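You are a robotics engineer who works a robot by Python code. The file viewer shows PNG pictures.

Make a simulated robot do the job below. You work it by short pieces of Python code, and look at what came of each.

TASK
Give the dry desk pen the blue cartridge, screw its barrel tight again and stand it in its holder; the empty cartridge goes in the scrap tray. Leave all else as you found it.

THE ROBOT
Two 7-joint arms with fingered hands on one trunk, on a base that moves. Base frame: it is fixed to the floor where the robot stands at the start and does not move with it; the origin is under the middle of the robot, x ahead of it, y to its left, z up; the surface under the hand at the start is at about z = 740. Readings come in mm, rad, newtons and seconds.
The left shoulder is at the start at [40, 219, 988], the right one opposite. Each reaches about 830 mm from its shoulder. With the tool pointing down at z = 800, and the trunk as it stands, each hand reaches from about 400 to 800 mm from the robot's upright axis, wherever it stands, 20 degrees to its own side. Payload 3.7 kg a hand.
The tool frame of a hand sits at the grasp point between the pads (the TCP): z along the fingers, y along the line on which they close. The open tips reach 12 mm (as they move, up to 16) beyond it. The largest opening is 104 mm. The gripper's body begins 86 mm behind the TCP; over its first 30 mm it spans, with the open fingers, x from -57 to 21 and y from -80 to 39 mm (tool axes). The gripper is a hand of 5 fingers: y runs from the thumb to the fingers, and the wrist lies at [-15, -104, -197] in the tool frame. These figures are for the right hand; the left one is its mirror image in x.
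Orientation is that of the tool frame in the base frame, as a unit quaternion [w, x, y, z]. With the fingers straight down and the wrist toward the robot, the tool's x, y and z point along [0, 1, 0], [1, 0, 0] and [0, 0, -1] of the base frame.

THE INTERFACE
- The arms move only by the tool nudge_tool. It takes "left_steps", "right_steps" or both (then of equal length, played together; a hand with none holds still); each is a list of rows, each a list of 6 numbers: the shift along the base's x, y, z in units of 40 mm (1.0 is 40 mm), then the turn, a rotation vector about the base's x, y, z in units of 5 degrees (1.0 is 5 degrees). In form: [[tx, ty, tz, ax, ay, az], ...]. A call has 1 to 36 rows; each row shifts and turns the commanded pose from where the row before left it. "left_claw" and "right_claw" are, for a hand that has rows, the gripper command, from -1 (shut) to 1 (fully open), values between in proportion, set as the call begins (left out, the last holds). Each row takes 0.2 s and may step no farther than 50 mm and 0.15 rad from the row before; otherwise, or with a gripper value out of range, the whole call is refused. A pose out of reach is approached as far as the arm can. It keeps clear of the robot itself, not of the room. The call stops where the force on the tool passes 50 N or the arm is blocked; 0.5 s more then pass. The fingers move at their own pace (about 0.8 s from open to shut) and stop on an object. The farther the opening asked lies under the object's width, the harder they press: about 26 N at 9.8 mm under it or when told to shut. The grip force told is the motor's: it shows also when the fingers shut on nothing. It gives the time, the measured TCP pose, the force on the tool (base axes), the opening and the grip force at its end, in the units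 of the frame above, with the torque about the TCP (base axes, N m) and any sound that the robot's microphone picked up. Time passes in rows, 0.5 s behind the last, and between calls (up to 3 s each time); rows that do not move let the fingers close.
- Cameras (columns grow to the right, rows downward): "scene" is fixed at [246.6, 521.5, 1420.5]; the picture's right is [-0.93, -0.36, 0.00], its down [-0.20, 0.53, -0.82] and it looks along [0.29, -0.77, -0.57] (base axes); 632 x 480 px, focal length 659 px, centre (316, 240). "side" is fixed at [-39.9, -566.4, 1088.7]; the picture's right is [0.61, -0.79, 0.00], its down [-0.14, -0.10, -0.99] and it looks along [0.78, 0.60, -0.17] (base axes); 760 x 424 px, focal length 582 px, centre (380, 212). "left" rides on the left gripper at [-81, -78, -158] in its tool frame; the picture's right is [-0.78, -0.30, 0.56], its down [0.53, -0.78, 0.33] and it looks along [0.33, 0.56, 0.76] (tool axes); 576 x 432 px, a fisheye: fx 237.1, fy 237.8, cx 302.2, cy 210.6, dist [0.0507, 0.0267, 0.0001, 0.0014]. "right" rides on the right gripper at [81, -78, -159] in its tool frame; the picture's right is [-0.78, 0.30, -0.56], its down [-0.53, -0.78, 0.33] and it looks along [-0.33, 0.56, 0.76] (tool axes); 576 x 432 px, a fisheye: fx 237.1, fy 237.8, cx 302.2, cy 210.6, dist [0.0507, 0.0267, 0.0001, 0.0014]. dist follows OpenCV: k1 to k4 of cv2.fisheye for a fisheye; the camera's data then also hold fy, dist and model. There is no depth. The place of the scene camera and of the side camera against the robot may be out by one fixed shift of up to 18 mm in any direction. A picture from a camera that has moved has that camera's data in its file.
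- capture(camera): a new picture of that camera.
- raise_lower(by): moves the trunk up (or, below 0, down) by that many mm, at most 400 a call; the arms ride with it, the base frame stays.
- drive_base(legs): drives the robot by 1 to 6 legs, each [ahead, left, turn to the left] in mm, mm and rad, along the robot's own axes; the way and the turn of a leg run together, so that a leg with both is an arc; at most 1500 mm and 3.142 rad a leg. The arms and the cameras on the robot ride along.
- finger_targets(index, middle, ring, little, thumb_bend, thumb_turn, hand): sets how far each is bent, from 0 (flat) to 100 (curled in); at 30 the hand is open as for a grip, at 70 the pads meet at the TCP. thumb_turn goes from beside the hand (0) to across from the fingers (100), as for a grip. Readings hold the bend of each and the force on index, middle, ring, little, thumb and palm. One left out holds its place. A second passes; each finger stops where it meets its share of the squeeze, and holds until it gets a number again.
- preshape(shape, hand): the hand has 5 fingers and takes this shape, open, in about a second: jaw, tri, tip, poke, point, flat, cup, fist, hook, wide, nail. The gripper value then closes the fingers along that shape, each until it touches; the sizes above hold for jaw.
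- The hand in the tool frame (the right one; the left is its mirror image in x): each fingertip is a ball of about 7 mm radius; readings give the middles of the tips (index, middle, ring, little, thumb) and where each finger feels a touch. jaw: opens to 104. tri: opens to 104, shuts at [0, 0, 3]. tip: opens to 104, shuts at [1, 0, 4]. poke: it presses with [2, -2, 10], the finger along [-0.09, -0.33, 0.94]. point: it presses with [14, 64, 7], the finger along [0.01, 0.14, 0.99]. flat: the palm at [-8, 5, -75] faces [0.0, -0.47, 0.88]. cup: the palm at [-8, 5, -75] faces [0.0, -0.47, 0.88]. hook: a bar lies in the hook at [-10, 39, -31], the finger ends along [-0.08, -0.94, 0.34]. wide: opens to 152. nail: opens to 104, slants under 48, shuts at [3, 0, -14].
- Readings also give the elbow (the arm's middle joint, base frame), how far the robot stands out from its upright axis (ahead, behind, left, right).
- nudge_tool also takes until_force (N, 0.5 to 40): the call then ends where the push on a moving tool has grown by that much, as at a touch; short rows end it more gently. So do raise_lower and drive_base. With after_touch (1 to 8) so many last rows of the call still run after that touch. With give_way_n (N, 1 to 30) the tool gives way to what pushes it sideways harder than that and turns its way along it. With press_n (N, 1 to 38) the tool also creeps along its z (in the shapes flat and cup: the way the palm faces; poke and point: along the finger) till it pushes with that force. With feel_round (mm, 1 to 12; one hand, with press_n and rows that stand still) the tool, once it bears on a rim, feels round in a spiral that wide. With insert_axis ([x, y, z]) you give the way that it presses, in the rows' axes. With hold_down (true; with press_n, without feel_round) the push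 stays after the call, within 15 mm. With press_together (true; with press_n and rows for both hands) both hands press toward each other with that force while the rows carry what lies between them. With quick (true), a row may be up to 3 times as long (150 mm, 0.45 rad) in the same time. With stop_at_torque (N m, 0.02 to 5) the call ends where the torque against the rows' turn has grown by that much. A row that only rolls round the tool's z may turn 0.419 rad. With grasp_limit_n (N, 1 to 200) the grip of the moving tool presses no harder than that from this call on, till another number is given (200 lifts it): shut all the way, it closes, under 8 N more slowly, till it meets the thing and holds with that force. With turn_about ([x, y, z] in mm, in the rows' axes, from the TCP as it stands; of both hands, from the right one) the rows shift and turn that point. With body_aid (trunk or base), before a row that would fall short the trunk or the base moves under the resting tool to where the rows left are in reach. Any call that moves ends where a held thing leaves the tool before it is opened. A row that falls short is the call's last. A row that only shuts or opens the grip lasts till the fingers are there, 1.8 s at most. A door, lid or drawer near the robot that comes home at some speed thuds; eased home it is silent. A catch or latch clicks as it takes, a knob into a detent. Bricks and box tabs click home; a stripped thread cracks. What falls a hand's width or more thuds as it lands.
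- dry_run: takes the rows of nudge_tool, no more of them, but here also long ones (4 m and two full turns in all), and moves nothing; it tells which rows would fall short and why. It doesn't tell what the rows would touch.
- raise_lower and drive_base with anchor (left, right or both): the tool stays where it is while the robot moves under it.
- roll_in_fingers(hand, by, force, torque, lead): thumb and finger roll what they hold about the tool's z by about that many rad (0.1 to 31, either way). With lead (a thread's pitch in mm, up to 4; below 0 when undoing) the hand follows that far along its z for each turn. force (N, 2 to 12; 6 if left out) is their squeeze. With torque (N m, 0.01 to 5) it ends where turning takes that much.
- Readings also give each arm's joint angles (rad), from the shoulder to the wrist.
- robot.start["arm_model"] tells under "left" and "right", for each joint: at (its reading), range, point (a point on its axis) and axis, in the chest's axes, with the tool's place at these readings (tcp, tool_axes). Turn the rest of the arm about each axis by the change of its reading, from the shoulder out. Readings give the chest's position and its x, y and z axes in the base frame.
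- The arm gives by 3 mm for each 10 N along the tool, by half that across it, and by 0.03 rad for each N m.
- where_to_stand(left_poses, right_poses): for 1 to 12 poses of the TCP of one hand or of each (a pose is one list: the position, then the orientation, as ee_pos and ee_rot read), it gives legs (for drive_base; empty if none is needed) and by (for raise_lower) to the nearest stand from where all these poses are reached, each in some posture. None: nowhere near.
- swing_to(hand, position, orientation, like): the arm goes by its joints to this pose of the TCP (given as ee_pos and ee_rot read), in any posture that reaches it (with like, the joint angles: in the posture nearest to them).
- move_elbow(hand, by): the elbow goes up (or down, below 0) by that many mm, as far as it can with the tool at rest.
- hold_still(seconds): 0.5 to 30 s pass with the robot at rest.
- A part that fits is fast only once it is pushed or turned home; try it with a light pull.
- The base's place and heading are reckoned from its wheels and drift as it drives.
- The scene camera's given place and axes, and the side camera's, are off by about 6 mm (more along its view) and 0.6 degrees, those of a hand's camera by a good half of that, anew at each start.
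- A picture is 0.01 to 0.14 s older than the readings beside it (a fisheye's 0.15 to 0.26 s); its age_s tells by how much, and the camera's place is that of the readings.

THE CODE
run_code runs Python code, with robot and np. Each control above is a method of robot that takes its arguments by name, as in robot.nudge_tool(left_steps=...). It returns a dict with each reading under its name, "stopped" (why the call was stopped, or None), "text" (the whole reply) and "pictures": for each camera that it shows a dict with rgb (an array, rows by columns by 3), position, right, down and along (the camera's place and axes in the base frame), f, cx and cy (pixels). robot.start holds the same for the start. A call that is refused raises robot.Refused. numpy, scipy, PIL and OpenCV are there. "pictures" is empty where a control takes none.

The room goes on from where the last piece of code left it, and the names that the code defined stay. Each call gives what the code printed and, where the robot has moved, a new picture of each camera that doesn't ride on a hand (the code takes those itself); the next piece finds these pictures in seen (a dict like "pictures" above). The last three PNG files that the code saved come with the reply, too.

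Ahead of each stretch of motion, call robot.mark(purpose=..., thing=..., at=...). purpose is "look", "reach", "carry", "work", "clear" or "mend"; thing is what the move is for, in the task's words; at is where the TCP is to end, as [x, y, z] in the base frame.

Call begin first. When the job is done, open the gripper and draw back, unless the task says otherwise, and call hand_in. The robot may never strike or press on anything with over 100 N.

Request:
begin()

```text
The code runs in /workdir/runs/start0.
time_s: 0.0
left_ee_pos: [584.7, 185.8, 971.4]
left_ee_rot: [0.0, 0.707, 0.707, 0.0]
left_contact_force: [0.1, -0.1, 0.2]
left_torque: [-0.01, -0.06, -0.03]
left_finger_gap: 103.5
left_finger_force: 0.0
left_shape: jaw
left_bend: [30.0, 30.0, 30.0, 30.0, 30.0, 97.0]
left_finger forces: [0.0, 0.1, 0.0, 0.0, 0.1, 0.0]
left_fingertips: [[-5.9, 58.3, 2.9], [11.1, 58.7, 4.1], [27.9, 60.5, 1.0], [42.8, 57.1, -18.9], [-0.3, -58.8, 2.1]]
left_joint angles: [1.573, 0.571, -0.949, 1.497, 1.016, -1.737, 0.71]
left_elbow: [313.9, 374.3, 998.3]
right_ee_pos: [502.6, -319.7, 997.4]
right_ee_rot: [-0.001, 0.707, 0.707, 0.0]
right_contact_force: [0.0, 0.9, 0.2]
right_torque: [-0.02, -0.01, -0.04]
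right_finger_gap: 103.6
right_finger_force: 0.0
right_shape: jaw
right_bend: [30.0, 30.0, 30.0, 30.0, 30.0, 97.0]
right_finger forces: [0.0, 0.0, 0.0, 0.0, 0.1, 0.1]
right_fingertips: [[6.1, 57.9, 2.8], [-10.9, 59.2, 3.8], [-28.2, 59.2, 0.0], [-42.9, 56.7, -18.4], [0.1, -58.7, 2.5]]
right_joint angles: [-0.344, 2.279, 0.56, 1.719, 1.911, -1.005, 0.567]
right_elbow: [130.5, -448.9, 1184.2]
trunk travel left (down, up): [-225.0, 246.0]
robot x, y, heading: [-1.2, 0.9, -0.001]
stands out: [660.0, 428.0, 456.0, 532.0]
chest position: [0.5, -1.4, 987.6]
chest axes: [[1.0, 0.0, -0.0015], [0.0, 1.0, 0.0006], [0.0015, -0.0006, 1.0]]
at 0 s; pictures: scene, side
```

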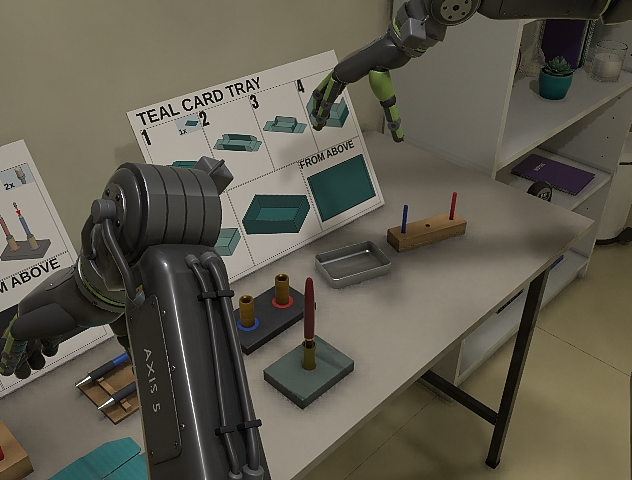

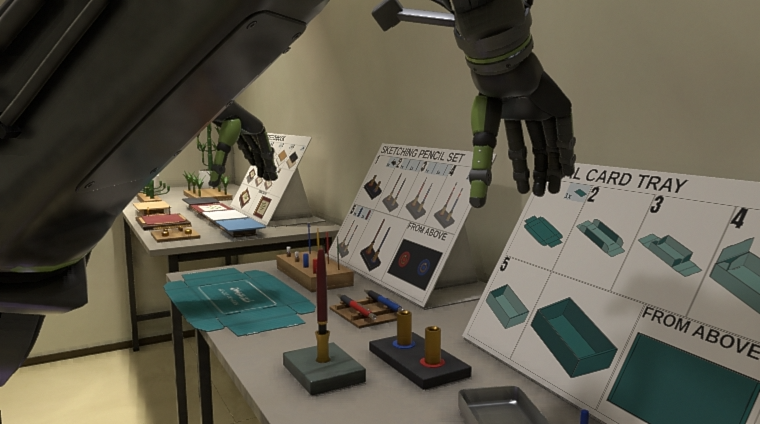

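```python
from PIL import Image
import cv2, json
print(robot.start.keys())
print(robot.start['arm_model'])
def save(p,name,scale=2,crop=None):
    im=Image.fromarray(np.asarray(p['rgb']).astype(np.uint8))
    if crop: im=im.crop(crop)
    im=im.resize((int(im.width*scale),int(im.height*scale)),Image.BICUBIC)
    im.save(name)
P={}
for c in ['scene','side','left','right']:
    r=robot.capture(camera=c)
    P[c]=r['pictures'][c]
    print(c,{k:v for k,v in P[c].items() if k!='rgb'})
save(P['left'],'left.png');save(P['right'],'right.png')
save(P['scene'],'scene.png',4,(220,170,490,420))
```

```text
dict_keys(['stopped', 'text', 'time_s', 'left_ee_pos', 'left_ee_rot', 'left_contact_force', 'left_torque', 'left_finger_gap', 'left_finger_force', 'left_shape', 'left_bend', 'left_finger forces', 'left_fingertips', 'left_joint angles', 'left_elbow', 'right_ee_pos', 'right_ee_rot', 'right_contact_force', 'right_torque', 'right_finger_gap', 'right_finger_force', 'right_shape', 'right_bend', 'right_finger forces', 'right_fingertips', 'right_joint angles', 'right_elbow', 'trunk travel left (down, up)', 'robot x, y, heading', 'stands out', 'chest position', 'chest axes', 'pictures', 'arm_model'])
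{'left': {'at': [1.57289, 0.57002, -0.94928, 1.49697, 1.01665, -1.7359, 0.71017], 'range': [[-1.15192, 2.96706], [-0.40143, 2.56563], [-2.56563, 2.56563], [0.03491, 2.51327], [-2.86234, 2.86234], [-2.00713, 2.00713], [-3.00197, 3.00197]], 'point': [[38.5, 151.2, 0.6], [38.5, 219.7, 0.5], [118.6, 271.1, 0.8], [314.3, 377.2, 13.0], [377.0, 328.8, 66.8], [476.1, 200.9, 182.9], [509.3, 200.9, 139.0]], 'axis': [[0.0, -1.0, 0.0006], [-0.0035, 0.0006, 1.0], [-0.8419, -0.5397, -0.0027], [0.3171, -0.4907, -0.8116], [-0.4976, 0.6424, -0.5828], [-0.5197, -0.7588, -0.3927], [-0.6033, 0.0004, 0.7975]], 'slides': [False, False, False, False, False, False, False], 'tcp': [580.9, 185.8, -14.1], 'tool_axes': [[-0.0003, 1.0, -0.0008], [1.0, 0.0003, 0.0018], [0.0018, -0.0007, -1.0]]}, 'right': {'at': [-0.34435, 2.27888, 0.55955, 1.71863, 1.91044, -1.00461, 0.56653], 'range': [[-1.15192, 2.96706], [-0.40143, 2.56563], [-2.56563, 2.56563], [0.03491, 2.51327], [-2.86234, 2.86234], [-2.00713, 2.00713], [-3.00197, 3.00197]], 'point': [[38.5, -150.0, 0.7], [38.5, -218.6, 0.8], [59.3, -290.8, 59.1], [126.5, -452.5, 197.1], [217.1, -424.0, 209.8], [394.6, -333.7, 210.4], [427.8, -333.7, 166.6]], 'axis': [[0.0, -1.0, 0.0006], [-0.9418, 0.0002, 0.3362], [0.2187, -0.7593, 0.613], [-0.2834, 0.5517, 0.7844], [0.8913, 0.4534, 0.0032], [0.4281, -0.8439, 0.3235], [0.6042, 0.001, -0.7968]], 'slides': [False, False, False, False, False, False, False], 'tcp': [499.6, -318.5, 13.5], 'tool_axes': [[-0.0004, 1.0, 0.001], [1.0, 0.0004, 0.003], [0.003, 0.001, -1.0]]}}
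scene {'position': array([ 246.6,  521.5, 1420.5]), 'right': array([-0.9345, -0.3559,  0.    ]), 'down': array([-0.2021,  0.5307, -0.8231]), 'along': array([ 0.2929, -0.7692, -0.5679]), 'f': 659.4, 'cx': 316.0, 'cy': 240.0, 'age_s': 0.075}
side {'position': array([ -39.9, -566.4, 1088.7]), 'right': array([ 0.6084, -0.7936,  0.    ]), 'down': array([-0.1352, -0.1036, -0.9854]), 'along': array([ 0.782 ,  0.5995, -0.1703]), 'f': 582.5, 'cx': 380.0, 'cy': 212.0, 'age_s': 0.083}
left {'position': array([ 504.4,  102.5, 1130. ]), 'right': array([-0.2964, -0.7755, -0.5574]), 'down': array([-0.7777,  0.5348, -0.3304]), 'along': array([ 0.5544,  0.3356, -0.7617]), 'f': 237.1, 'cx': 302.2, 'cy': 210.6, 'fy': 237.8, 'dist': array([0.0507, 0.0267, 0.0001, 0.0014]), 'model': 'fisheye', 'age_s': 0.187}
right {'position': array([ 425.7, -239.9, 1158.1]), 'right': array([ 0.2946, -0.778 ,  0.5549]), 'down': array([-0.7772, -0.5329, -0.3347]), 'along': array([ 0.5561, -0.3327, -0.7617]), 'f': 237.1, 'cx': 302.2, 'cy': 210.6, 'fy': 237.8, 'dist': array([0.0507, 0.0267, 0.0001, 0.0014]), 'model': 'fisheye', 'age_s': 0.167}
at 0 s; pictures: left.png, right.png, scene.png
```

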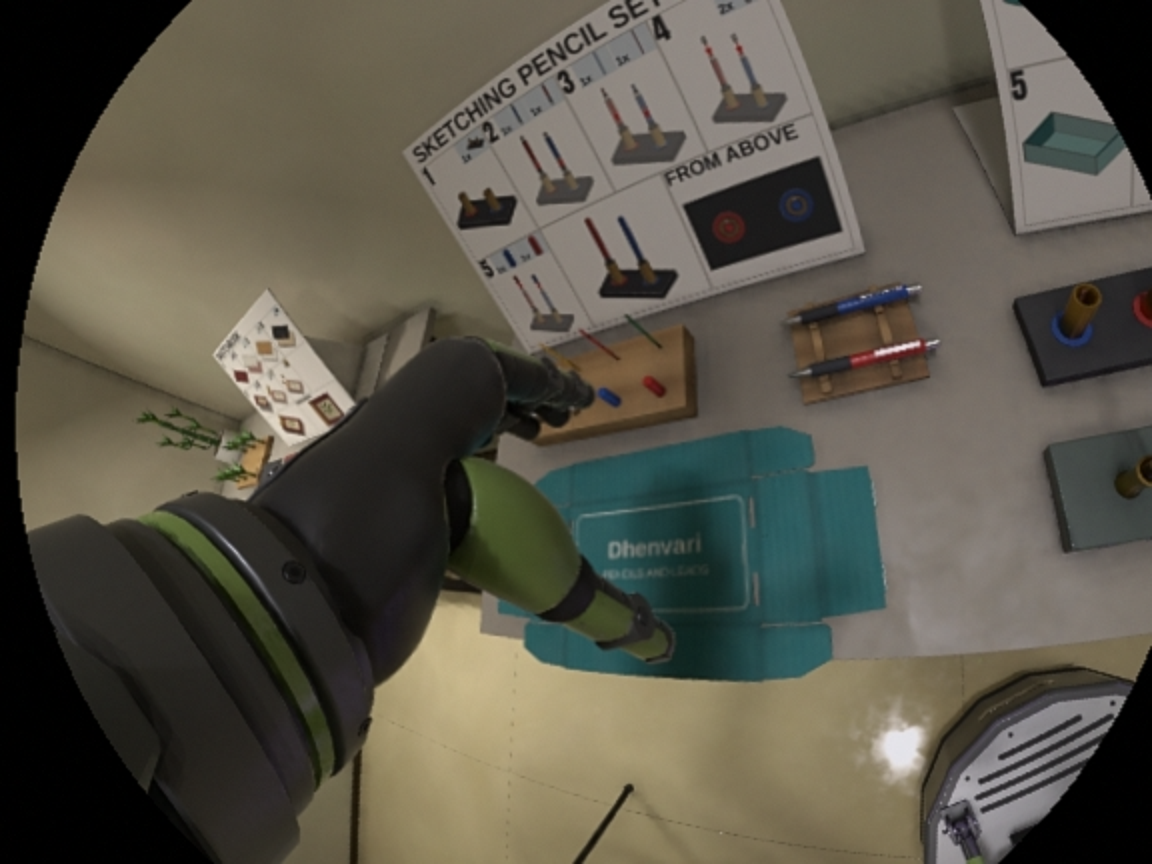

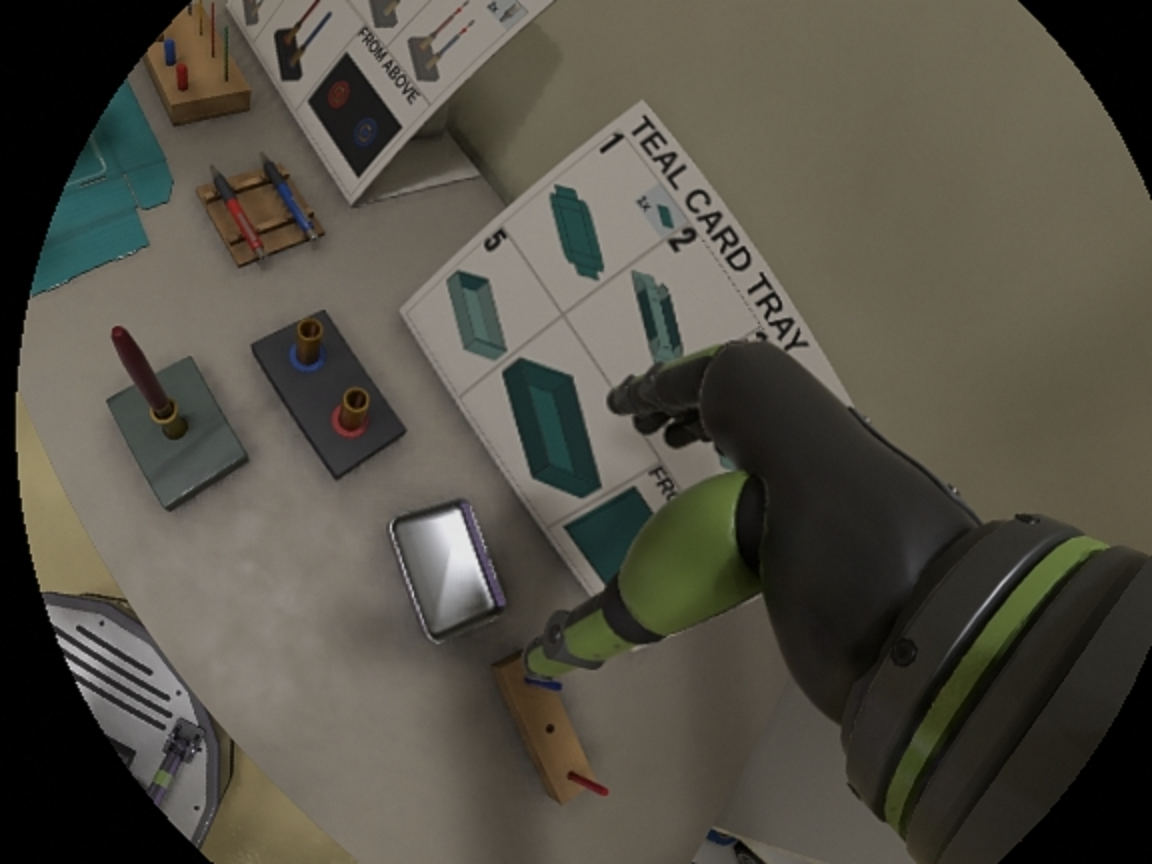

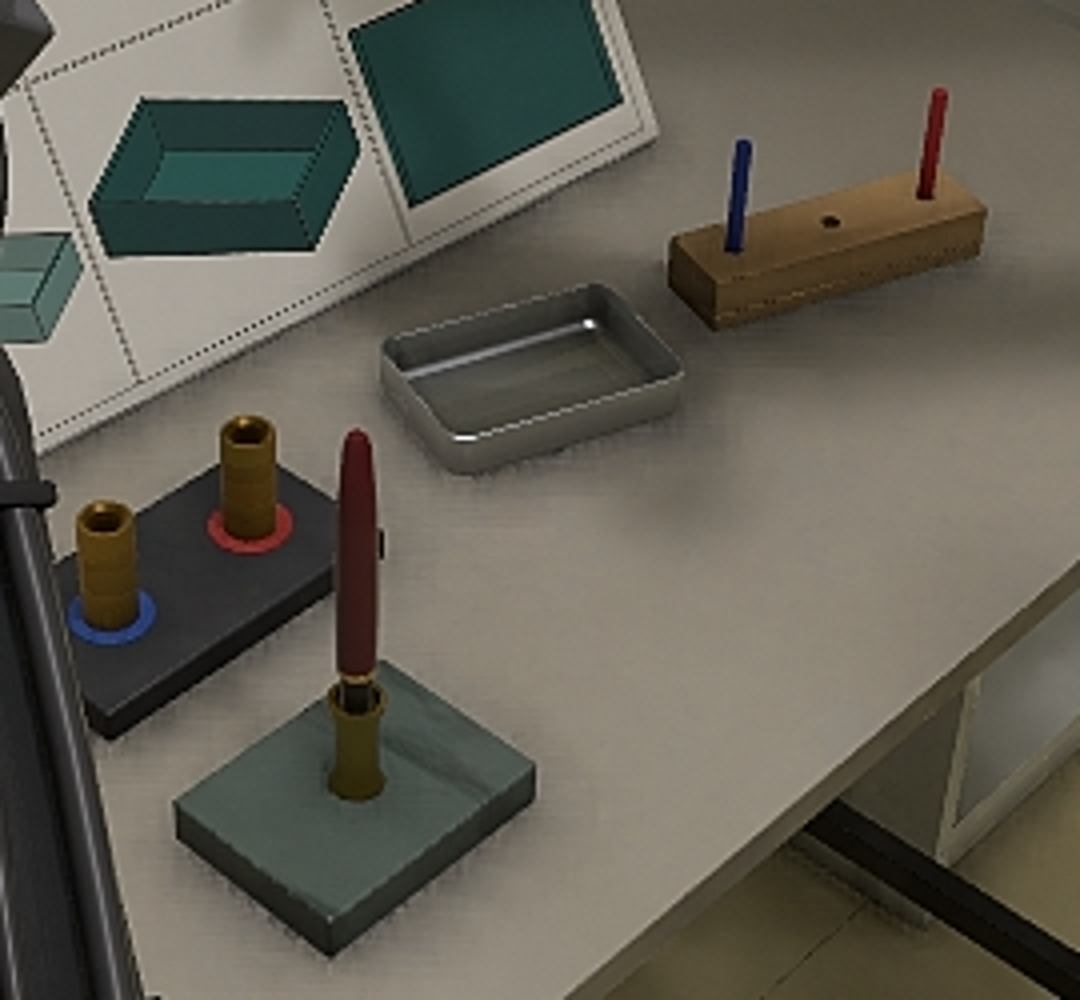

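```python
save(P['side'],'a.png',6,(270,225,400,405))
save(P['scene'],'b.png',7,(255,265,365,415))
save(P['right'],'c.png',8,(40,150,140,265))
```

```text
at 0 s; pictures: a.png, b.png, c.png
```

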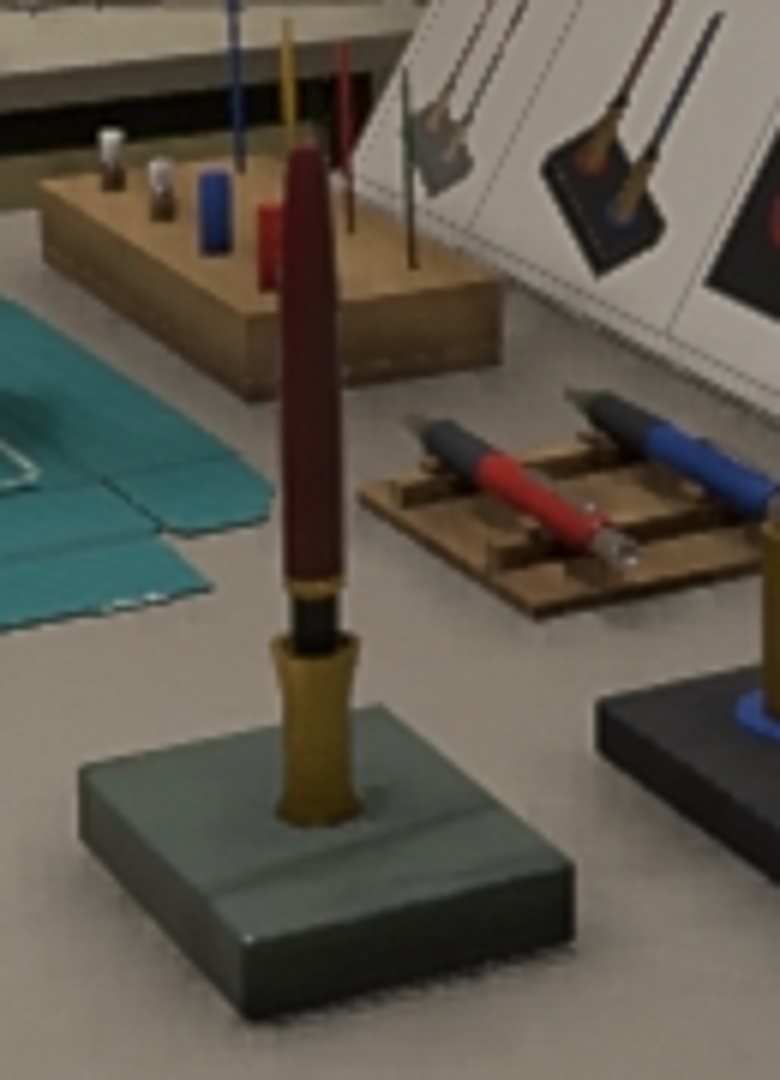

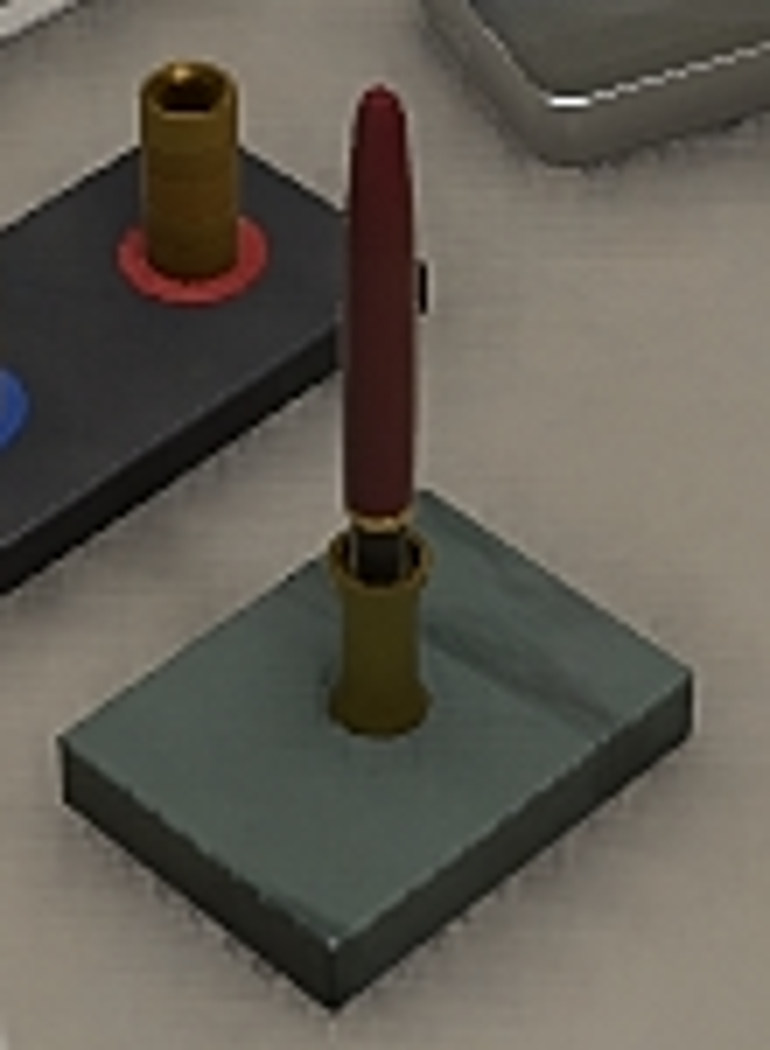

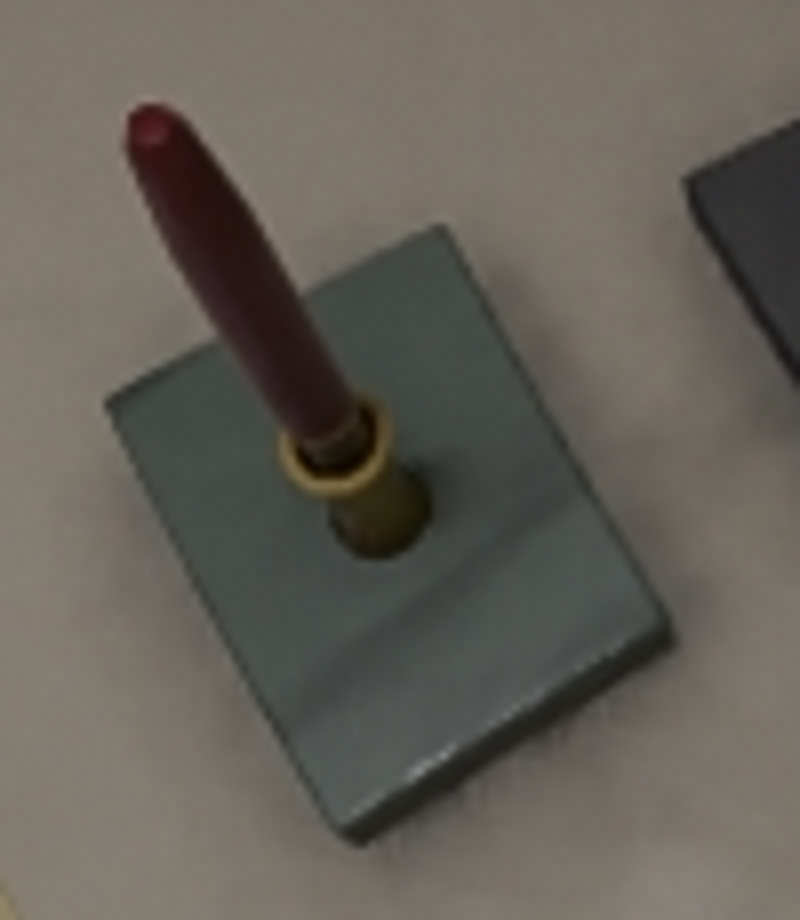

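```python
from scipy.spatial.transform import Rotation as Rot
from scipy.optimize import least_squares
def axes(p): return np.array([p['right'],p['down'],p['along']],float)
def ray(p,u,v):
    if p.get('model')=='fisheye':
        x=(u-p['cx'])/p['f'];y=(v-p['cy'])/p['fy'];td=np.hypot(x,y);k=p['dist'];t=td
        for i in range(30):
            f=t*(1+k[0]*t**2+k[1]*t**4+k[2]*t**6+k[3]*t**8)-td
            df=1+3*k[0]*t**2+5*k[1]*t**4+7*k[2]*t**6+9*k[3]*t**8
            t-=f/df
        d=np.array([np.sin(t)*x/max(td,1e-9),np.sin(t)*y/max(td,1e-9),np.cos(t)])
    else:
        d=np.array([(u-p['cx'])/p['f'],(v-p['cy'])/p['f'],1.]);d/=np.linalg.norm(d)
    d=axes(p).T@d
    return np.array(p['position'],float),d/np.linalg.norm(d)
def proj(p,X):
    c=axes(p)@(np.array(X,float)-np.array(p['position'],float))
    if p.get('model')=='fisheye':
        r=np.hypot(c[0],c[1]);t=np.arctan2(r,c[2]);k=p['dist']
        td=t*(1+k[0]*t**2+k[1]*t**4+k[2]*t**6+k[3]*t**8)
        return np.array([p['cx']+p['f']*td*c[0]/r,p['cy']+p['fy']*td*c[1]/r])
    return np.array([p['cx']+p['f']*c[0]/c[2],p['cy']+p['f']*c[1]/c[2]])
def tri(obs):
    A=np.zeros((3,3));b=np.zeros(3);R=[]
    for p,u,v in obs:
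        o,d=ray(p,u,v);M=np.eye(3)-np.outer(d,d);A+=M;b+=M@o;R.append((o,M))
    X=np.linalg.solve(A,b)
    return X.round(1),[round(float(np.linalg.norm(M@(X-o))),1) for o,M in R]
def onz(p,u,v,z):
    o,d=ray(p,u,v);return (o+d*(z-o[2])/d[2]).round(1)
# pixel centres convention: crop coords -> u = x0 + x/scale -0.5
def A_(x,y): return (P['side'],270+x/6-.5,225+y/6-.5)
def B_(x,y): return (P['scene'],255+x/7-.5,265+y/7-.5)
def C_(x,y): return (P['right'],40+x/8-.5,150+y/8-.5)
def S_(x,y): return (P['scene'],220+x/4-.5,170+y/4-.5)
def R_(x,y): return (P['right'],x/2-.5,y/2-.5)
def L_(x,y): return (P['left'],x/2-.5,y/2-.5)
feat={'top':[A_(306,146),B_(380,90),C_(148,122)],
'ring':[A_(315,585),B_(380,517),C_(330,425)],
'rim':[A_(315,645),B_(380,557),C_(336,445)],
'foot':[A_(318,812),B_(379,705),C_(380,510)],
'c_front_right':[A_(248,938),B_(692,675),C_(345,828)],
'c_back_right':[A_(573,862),B_(425,490),C_(670,620)],
'c_back_left':[A_(382,707),B_(60,740),C_(440,226),L_(1047,449)],
'c_front_left':[A_(80,770),B_(332,942),C_(107,404),L_(1066,549)],
}
for k,o in feat.items():
    print(k,tri(o),tri(o[:2]),tri([o[0],o[2]]),tri([o[1],o[2]]))
print('blue top',tri([S_(743,143),R_(558,686)]), tri([S_(743,143),(P['side'],584,411)]))
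print('red top',tri([S_(940,92),R_(604,792)]))
print('red bottom',tri([S_(926,196),R_(572,775)]))
print('hole',tri([S_(830,221),R_(550,728)]))
print('brass red',tri([S_(248,432),R_(355,397),(P['side'],433,328)]))
print('brass blue',tri([S_(105,516),R_(309,327),(P['side'],404,312),L_(1087,295)]))
```

```text
top (array([481.6, -79.7, 917.3]), [5.8, 3.5, 5.5]) (array([481.9, -74.2, 920.2]), [2.3, 2.3]) (array([478.1, -82.2, 918.6]), [5.1, 5.1]) (array([484.2, -83.6, 914.3]), [2.4, 2.4])
ring (array([481.8, -79.3, 818.7]), [6.6, 3.7, 7.4]) (array([482.5, -72.5, 821.9]), [0.7, 0.7]) (array([476.5, -85. , 824.6]), [5.7, 5.7]) (array([484.5, -83.4, 811.4]), [2.7, 2.7])
rim (array([481.6, -78.9, 807. ]), [5.4, 3.7, 6.0]) (array([482.4, -73.5, 809.5]), [1.9, 1.9]) (array([477.1, -82.8, 810.8]), [4.8, 4.8]) (array([484. , -82.4, 802. ]), [2.9, 2.9])
foot (array([482.1, -77.8, 768.8]), [5.0, 3.2, 5.5]) (array([482.7, -73. , 770.9]), [1.7, 1.7]) (array([478.1, -81.5, 772.6]), [4.4, 4.4]) (array([484.3, -81.1, 763.7]), [2.5, 2.5])
c_front_right (array([ 429.2, -108.3,  768.6]), [5.3, 2.3, 5.7]) (array([ 429.2, -103.2,  770.8]), [0.9, 0.9]) (array([ 426.8, -111.2,  772.2]), [5.0, 5.0]) (array([ 431. , -112. ,  762.6]), [1.2, 1.2])
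c_back_right (array([ 495.6, -137.6,  769.6]), [4.7, 3.0, 5.4]) (array([ 496.2, -132.9,  771.1]), [1.4, 1.4]) (array([ 491.7, -140.6,  773.4]), [4.2, 4.2]) (array([ 498. , -141.3,  764.1]), [2.2, 2.2])
c_back_left (array([537.5, -45. , 765.2]), [4.8, 3.8, 8.1, 5.7]) (array([536.9, -43. , 770. ]), [1.9, 1.9]) (array([529.9, -53.2, 772.4]), [4.4, 4.4]) (array([538.6, -51.2, 762. ]), [3.4, 3.4])
c_front_left (array([471.2, -15.8, 764.7]), [5.9, 3.8, 8.1, 7.4]) (array([468.6, -14.2, 770.3]), [2.2, 2.2]) (array([464.2, -23.1, 770.9]), [4.9, 4.9]) (array([470.5, -22.3, 762.6]), [2.7, 2.7])
blue top (array([ 442.5, -418.1,  837.7]), [0.9, 0.9]) (array([ 443.2, -421.9,  832.9]), [2.2, 2.2])
red top (array([ 374.6, -485.7,  839.1]), [1.2, 1.2])
red bottom (array([ 374.6, -490.5,  783. ]), [0.7, 0.7])
hole (array([ 408.9, -453.8,  784.4]), [0.3, 0.3])
brass red (array([ 568.7, -189.5,  813.7]), [3.8, 4.3, 3.1])
brass blue (array([ 598.4, -123.2,  810.3]), [5.3, 7.3, 4.1, 6.5])
at 0 s; pictures: none, as the robot has not moved
```

```python
from PIL import ImageDraw
def Rq(q): return Rot.from_quat([q[1],q[2],q[3],q[0]])
def tips(r,h):
    return np.array(r[h+'_ee_pos'])+Rq(r[h+'_ee_rot']).apply(np.array(r[h+'_fingertips']))
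def view(p,crop,scale,pts=(),name=None,gain=1.0,rad=None,grid=10):
    a=np.asarray(p['rgb']).astype(float)
    a=(255*np.clip(a/255*gain,0,1)**0.8).astype(np.uint8)
    im=Image.fromarray(a).crop(crop);im=im.resize((int(im.width*scale),int(im.height*scale)),Image.BICUBIC)
    d=ImageDraw.Draw(im)
    if grid:
        for u in range((crop[0]//grid+1)*grid,crop[2],grid):
            x=(u-crop[0]+.5)*scale;d.line([x,0,x,6],fill='yellow');d.text((x+2,6),str(u),fill='yellow')
        for v in range((crop[1]//grid+1)*grid,crop[3],grid):
            y=(v-crop[1]+.5)*scale;d.line([0,y,6,y],fill='yellow');d.text((8,y-5),str(v),fill='yellow')
    for X in pts:
        u,v=proj(p,X);x=(u-crop[0]+.5)*scale;y=(v-crop[1]+.5)*scale
        d.line([x-4,y,x+4,y],fill='cyan');d.line([x,y-4,x,y+4],fill='cyan')
        if rad:
            rr=rad*p['f']/np.linalg.norm(np.array(X)-p['position'])*scale
            d.ellipse([x-rr,y-rr,x+rr,y+rr],outline='cyan')
    if name: im.save(name)
    return im
def side_by(ims,name):
    W=sum(i.width for i in ims);H=max(i.height for i in ims);o=Image.new('RGB',(W,H));x=0
    for i in ims:o.paste(i,(x,0));x+=i.width
    o.save(name)
r0=robot.start
tl,tr=tips(r0,'left'),tips(r0,'right')
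side_by([view(P['side'],(460,140,580,220),7,tr,rad=7,gain=1.5),view(P['side'],(200,130,290,200),7,tl,rad=7,gain=1.5)],'a.png')
side_by([view(P['scene'],(295,80,420,155),7,tr,rad=7,gain=1.5),view(P['scene'],(0,320,70,395),7,tl,rad=7,gain=1.5)],'b.png')
side_by([view(P['right'],(250,170,370,350),5,tr,rad=7,gain=1.5),view(P['left'],(240,170,360,350),5,tl,rad=7,gain=1.5)],'c.png')
```

```text
at 0 s; pictures: a.png, b.png, c.png
```

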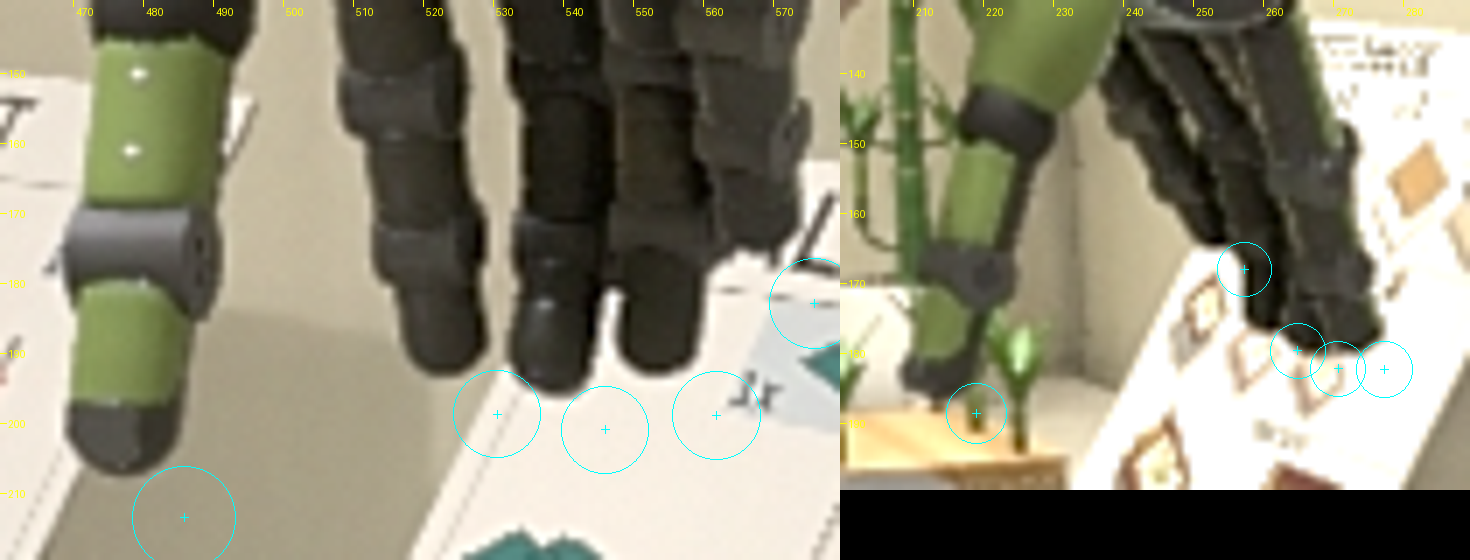

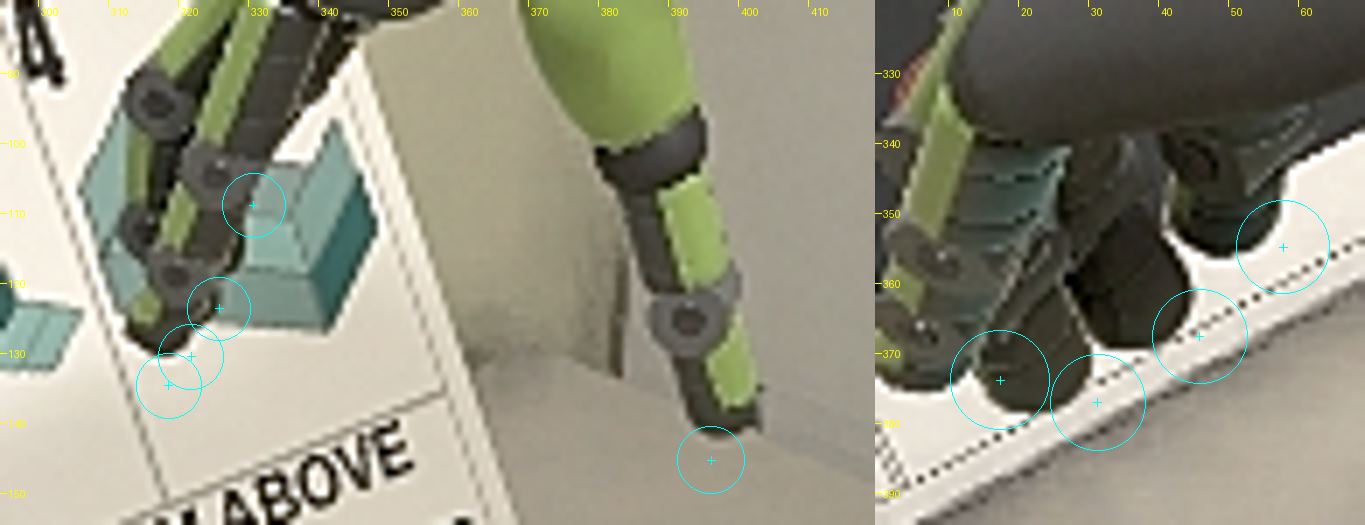

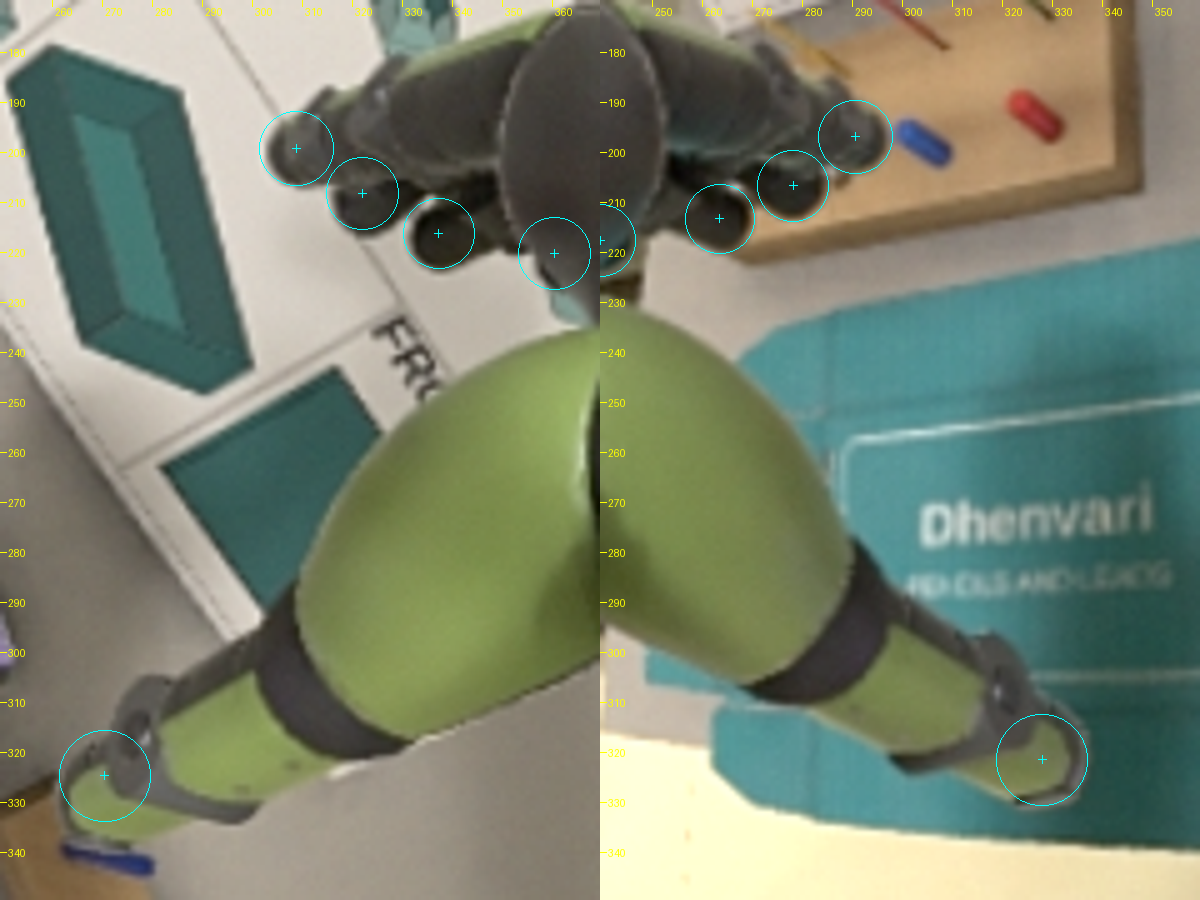

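```python
side_by([view(P['scene'],(305,180,475,300),7,gain=1.3)],'a.png')
side_by([view(P['right'],(185,240,315,410),6,gain=1.3),view(P['right'],(115,145,215,250),6,gain=1.3)],'b.png')
side_by([view(P['side'],(360,295,600,424),6,gain=1.3)],'c.png')
```

```text
at 0 s; pictures: a.png, b.png, c.png
```

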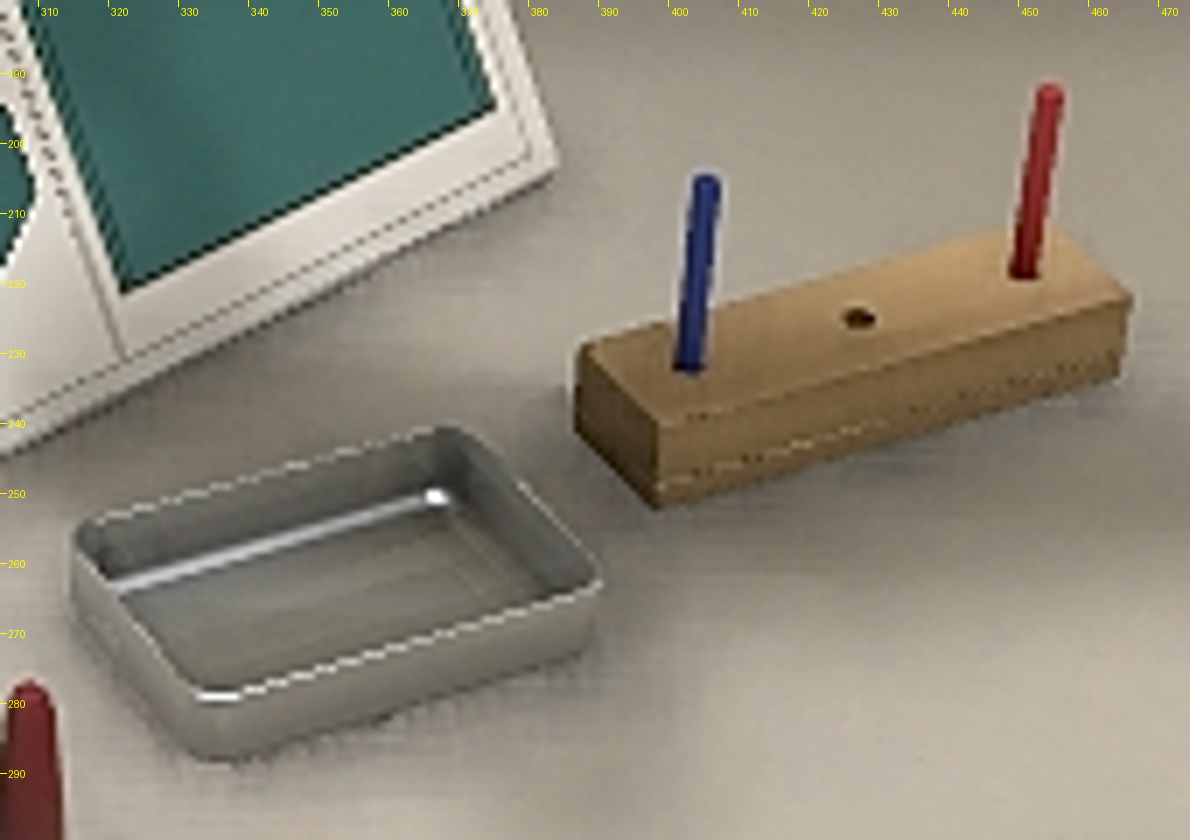

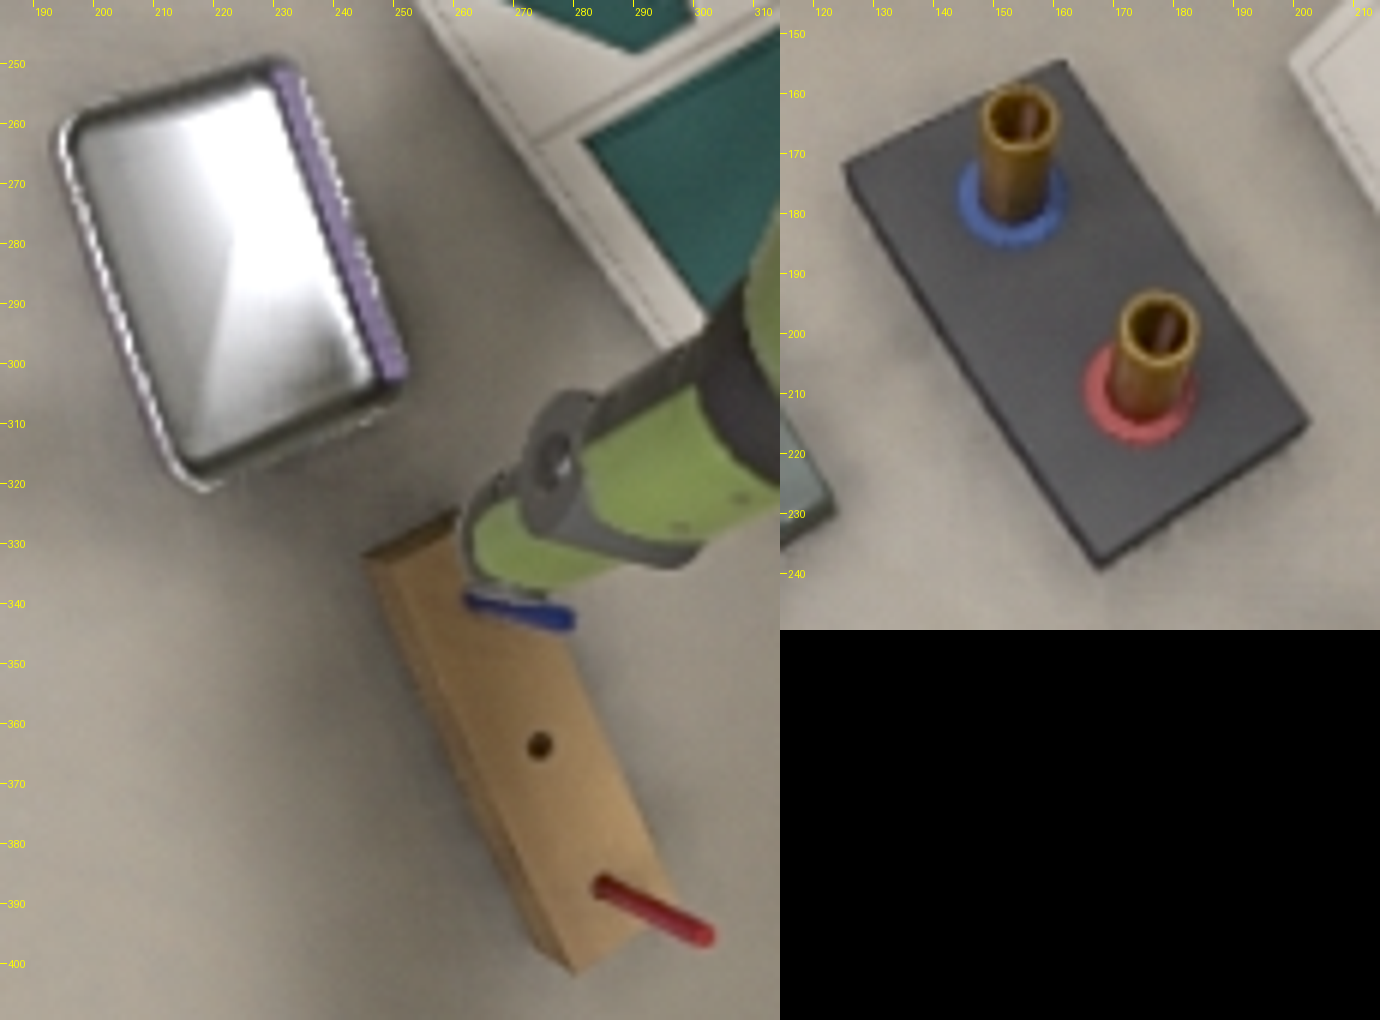

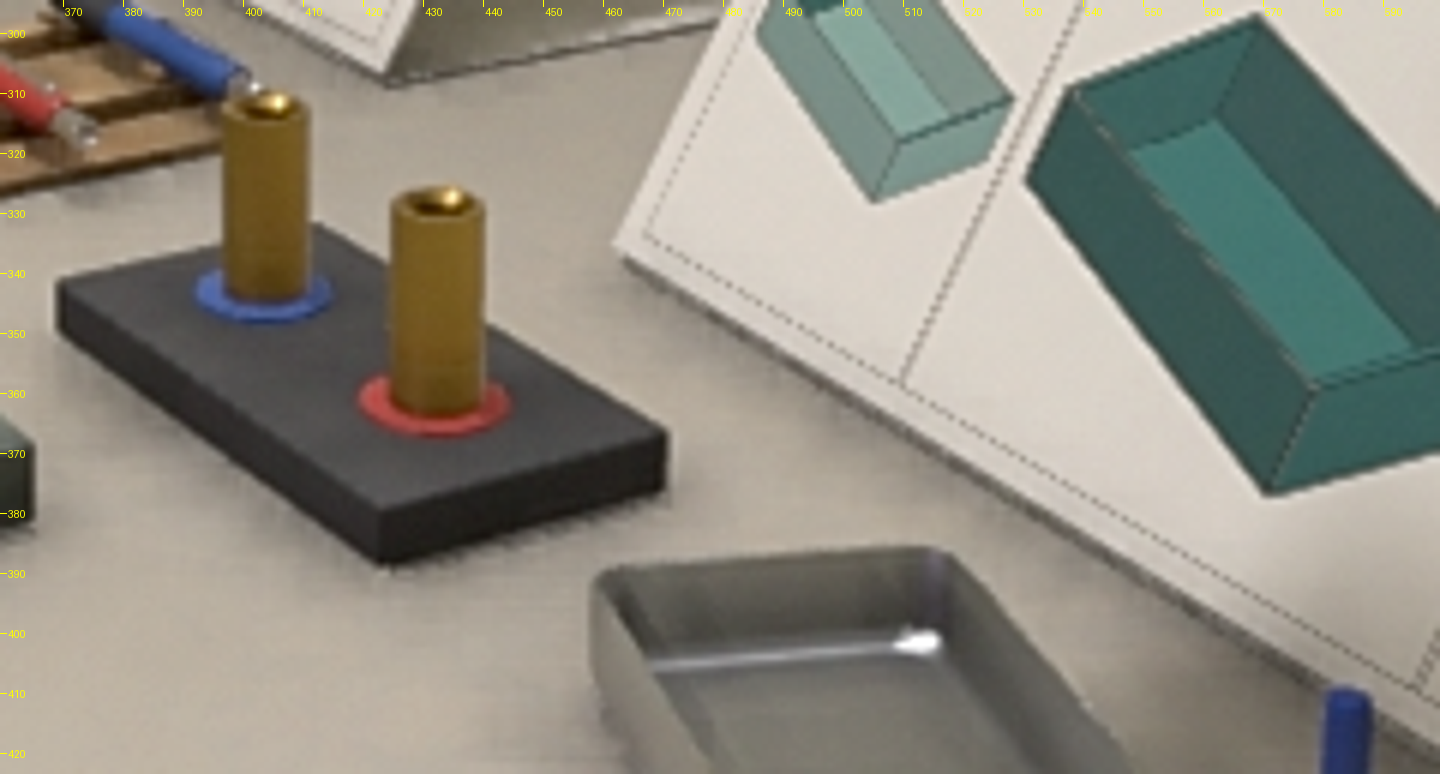

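```python
for c in P: P[c]['cam']=c
def px(p,crop,s,xo=0):
    return lambda x,y:(p,crop[0]+(x-xo)/s-.5,crop[1]+y/s-.5)
s2=px(P['scene'],(305,180),7); r2=px(P['right'],(185,240),6); r3=px(P['right'],(115,145),6,780); d2=px(P['side'],(360,295),6)
F=dict(feat)
F['top']=[A_(306,148),B_(380,97),C_(150,125)]
del F['ring']
F.update({
'blue_top':[s2(707,183),r2(562,619),d2(1348,697)],
'blue_bot':[s2(689,368),r2(474,601)],
'red_top':[s2(1049,93),r2(703,935)],
'red_bot':[s2(1024,272),r2(604,886)],
'hole':[s2(858,318),r2(540,746)],
'blk1':[s2(1131,294),r2(576,973)],
'brass_r':[S_(248,432),r3(1159,327),d2(438,202)],
'brass_b':[S_(105,516),r3(1020,117),d2(266,105),L_(1087,295)],
'ring_r':[S_(250,526),r3(1139,391),d2(435,405)],
'ring_b':[S_(111,615),r3(1012,195),d2(264,294),L_(1073,328)],
'bk_fl':[S_(106,711),r3(843,164),d2(58,283),L_(1043,383)],
'bk_bl':[r3(1063,60),d2(318,224),L_(1014,300)],
'bk_br':[r3(1309,420),d2(667,430)],
'bk_fr':[r3(1099,563),d2(385,513)],
'card_bl':[r3(1289,66),d2(613,245),L_(1016,232)],
'teal_c':[s2(121,295),r2(581,141)],
'tealbox':[S_(315,250),d2(1270,496),R_(584,497)] if False else [S_(108,255),d2(1270,496)],
})
del F['tealbox']
K=[ # known points: (pic,u,v),X
((P['side'],476.9,199.5),tr[4]),((P['side'],522.9,187.2),tr[0]),((P['side'],538.6,190.2),tr[1]),((P['side'],553.5,187.1),tr[2]),((P['side'],567.9,169.5),tr[3]),
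((P['side'],213.1,181.6),tl[4]),((P['side'],273.1,175.8),tl[0]),((P['side'],261.2,173.1),tl[2]),((P['side'],253.5,160.9),tl[3]),
((P['scene'],397.6,137.4),tr[4]),((P['scene'],317.4,125.5),tr[0]),((P['scene'],7.4,368.4),tl[0]),((P['scene'],22.6,371.5),tl[1]),((P['scene'],37.6,362.4),tl[2]),((P['scene'],49.6,349.2),tl[3]),
((P['right'],309.1,199.9),tr[0]),((P['right'],322.5,209.5),tr[1]),((P['right'],337.1,216.5),tr[2]),((P['right'],270.5,328.5),tr[4]),
((P['left'],289.9,197.5),tl[0]),((P['left'],278.1,207.1),tl[1]),((P['left'],263.1,213.5),tl[2]),((P['left'],327.9,322.5),tl[4])]
CN=['scene','side','left','right']
COR={c:np.zeros(6) for c in CN}
def corr(p,c=None):
    c=COR[p['cam']] if c is None else c
    A=axes(p); U,_,Vt=np.linalg.svd(A);A=U@Vt
    q=dict(p);q['position']=np.array(p['position'])+A.T@c[:3]
    A2=Rot.from_rotvec(c[3:]).as_matrix().T@A
    q['right'],q['down'],q['along']=A2
    return q
def BA(F,K,verbose=True):
    names=list(F);X0=np.array([tri([(corr(p),u,v) for p,u,v in F[n]])[0] for n in names])
    def res(x):
        C={c:x[6*i:6*i+6]*np.array([1,1,1,.001,.001,.001]) for i,c in enumerate(CN)};sh=x[24:27];X=x[27:].reshape(-1,3);o=[];cache={}
        def cp(p):
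            if id(p) not in cache: cache[id(p)]=corr(p,C[p['cam']])
            return cache[id(p)]
        for n,Xi in zip(names,X):
            for p,u,v in F[n]: o+=list((proj(cp(p),Xi)-[u,v])/0.5)
        for (p,u,v),Xi in K: o+=list((proj(cp(p),Xi)-[u,v])/0.8)
        for c in CN:
            if c in('scene','side'):
                o+=list((C[c][:3]-axes(P[c])@sh)/np.array([4,4,6]));o+=list(C[c][3:]/0.008)
            else: o+=list(C[c][:3]/2.5);o+=list(C[c][3:]/0.005)
        o+=list(sh/10)
        return np.array(o)
    x0=np.r_[np.concatenate([COR[c]/np.array([1,1,1,.001,.001,.001]) for c in CN]),np.zeros(3),X0.ravel()]
    s=least_squares(res,x0,loss='soft_l1',f_scale=1.5)
    for i,c in enumerate(CN): COR[c]=s.x[6*i:6*i+6]*np.array([1,1,1,.001,.001,.001])
    X=dict(zip(names,s.x[27:].reshape(-1,3)))
    if verbose:
        for c in CN: print(c,COR[c][:3].round(1),np.degrees(COR[c][3:]).round(2))
        for n in names: print(n,X[n].round(1),[round(float(np.linalg.norm(proj(corr(p),X[n])-[u,v])),1) for p,u,v in F[n]])
        print([round(float(np.linalg.norm(proj(corr(p),Xi)-[u,v])),1) for (p,u,v),Xi in K])
    return X
X=BA(F,K)
def T(obs): return tri([(corr(p),u,v) for p,u,v in obs])
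print('ring',T([A_(315,585),B_(380,517)]))
print('base bottom',T([A_(248,1018),B_(692,738)]),T([A_(80,838),B_(335,1010)]))
```

```text
scene [-5.6  9.6  8.2] [-0.11  0.32 -0.13]
side [ 3.2 14.5 -6.5] [0.14 0.3  0.03]
left [-1.1 -1.5 -1.1] [-0.21  0.39 -0.08]
right [ 0.  -0.4  0.5] [ 0.28 -0.01  0.12]
top [485.3 -77.4 904.4] [0.2, 0.2, 0.2]
rim [485.  -77.6 793.4] [0.2, 0.2, 0.4]
foot [485.5 -76.8 754.7] [0.2, 0.2, 0.1]
c_front_right [ 431.7 -107.6  754.4] [0.6, 0.8, 0.6]
c_back_right [ 499.3 -137.6  754.6] [0.3, 0.6, 0.4]
c_back_left [539.6 -46.7 753.9] [0.5, 0.2, 0.2, 0.7]
c_front_left [471.9 -17.1 754. ] [0.3, 0.6, 0.7, 1.7]
blue_top [ 444.8 -429.2  816. ] [0.1, 0.4, 0.2]
blue_bot [ 443.9 -429.   762. ] [0.4, 0.4]
red_top [ 375.  -500.5  817. ] [0.2, 0.2]
red_bot [ 374.8 -501.   763.3] [0.1, 0.1]
hole [ 409.8 -464.6  763.2] [0.0, 0.0]
blk1 [ 347.2 -501.8  762.4] [0.1, 0.1]
brass_r [ 573.6 -191.4  798.2] [0.2, 0.2, 0.1]
brass_b [ 601.5 -126.7  798.9] [0.1, 0.1, 0.3, 0.1]
ring_r [ 573.4 -191.5  751.6] [0.3, 0.3, 0.1]
ring_b [ 601.3 -126.6  752.3] [0.4, 0.4, 0.3, 1.0]
bk_fl [581.2 -79.6 749.9] [1.3, 0.2, 0.3, 0.8]
bk_bl [ 649.3 -109.3  750.2] [0.3, 0.1, 0.3]
bk_br [ 594.2 -237.7  750.8] [0.1, 0.1]
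bk_fr [ 525.2 -209.1  749.8] [0.6, 0.4]
card_bl [ 701.6 -165.2  741.8] [0.6, 0.5, 0.5]
teal_c [ 588.4 -409.8  761.2] [0.4, 0.4]
[1.2, 0.2, 1.3, 0.4, 1.3, 1.9, 0.4, 0.5, 0.7, 0.9, 1.6, 54.1, 25.6, 9.6, 37.3, 0.9, 0.5, 1.4, 1.6, 0.3, 0.4, 0.4, 0.9]
ring (array([485.5, -76.3, 806. ]), [1.2, 1.2])
base bottom (array([ 430.9, -107.1,  737.3]), [0.9, 0.9]) (array([471. , -16.7, 737.4]), [0.2, 0.2])
at 0 s; pictures: none, as the robot has not moved
```

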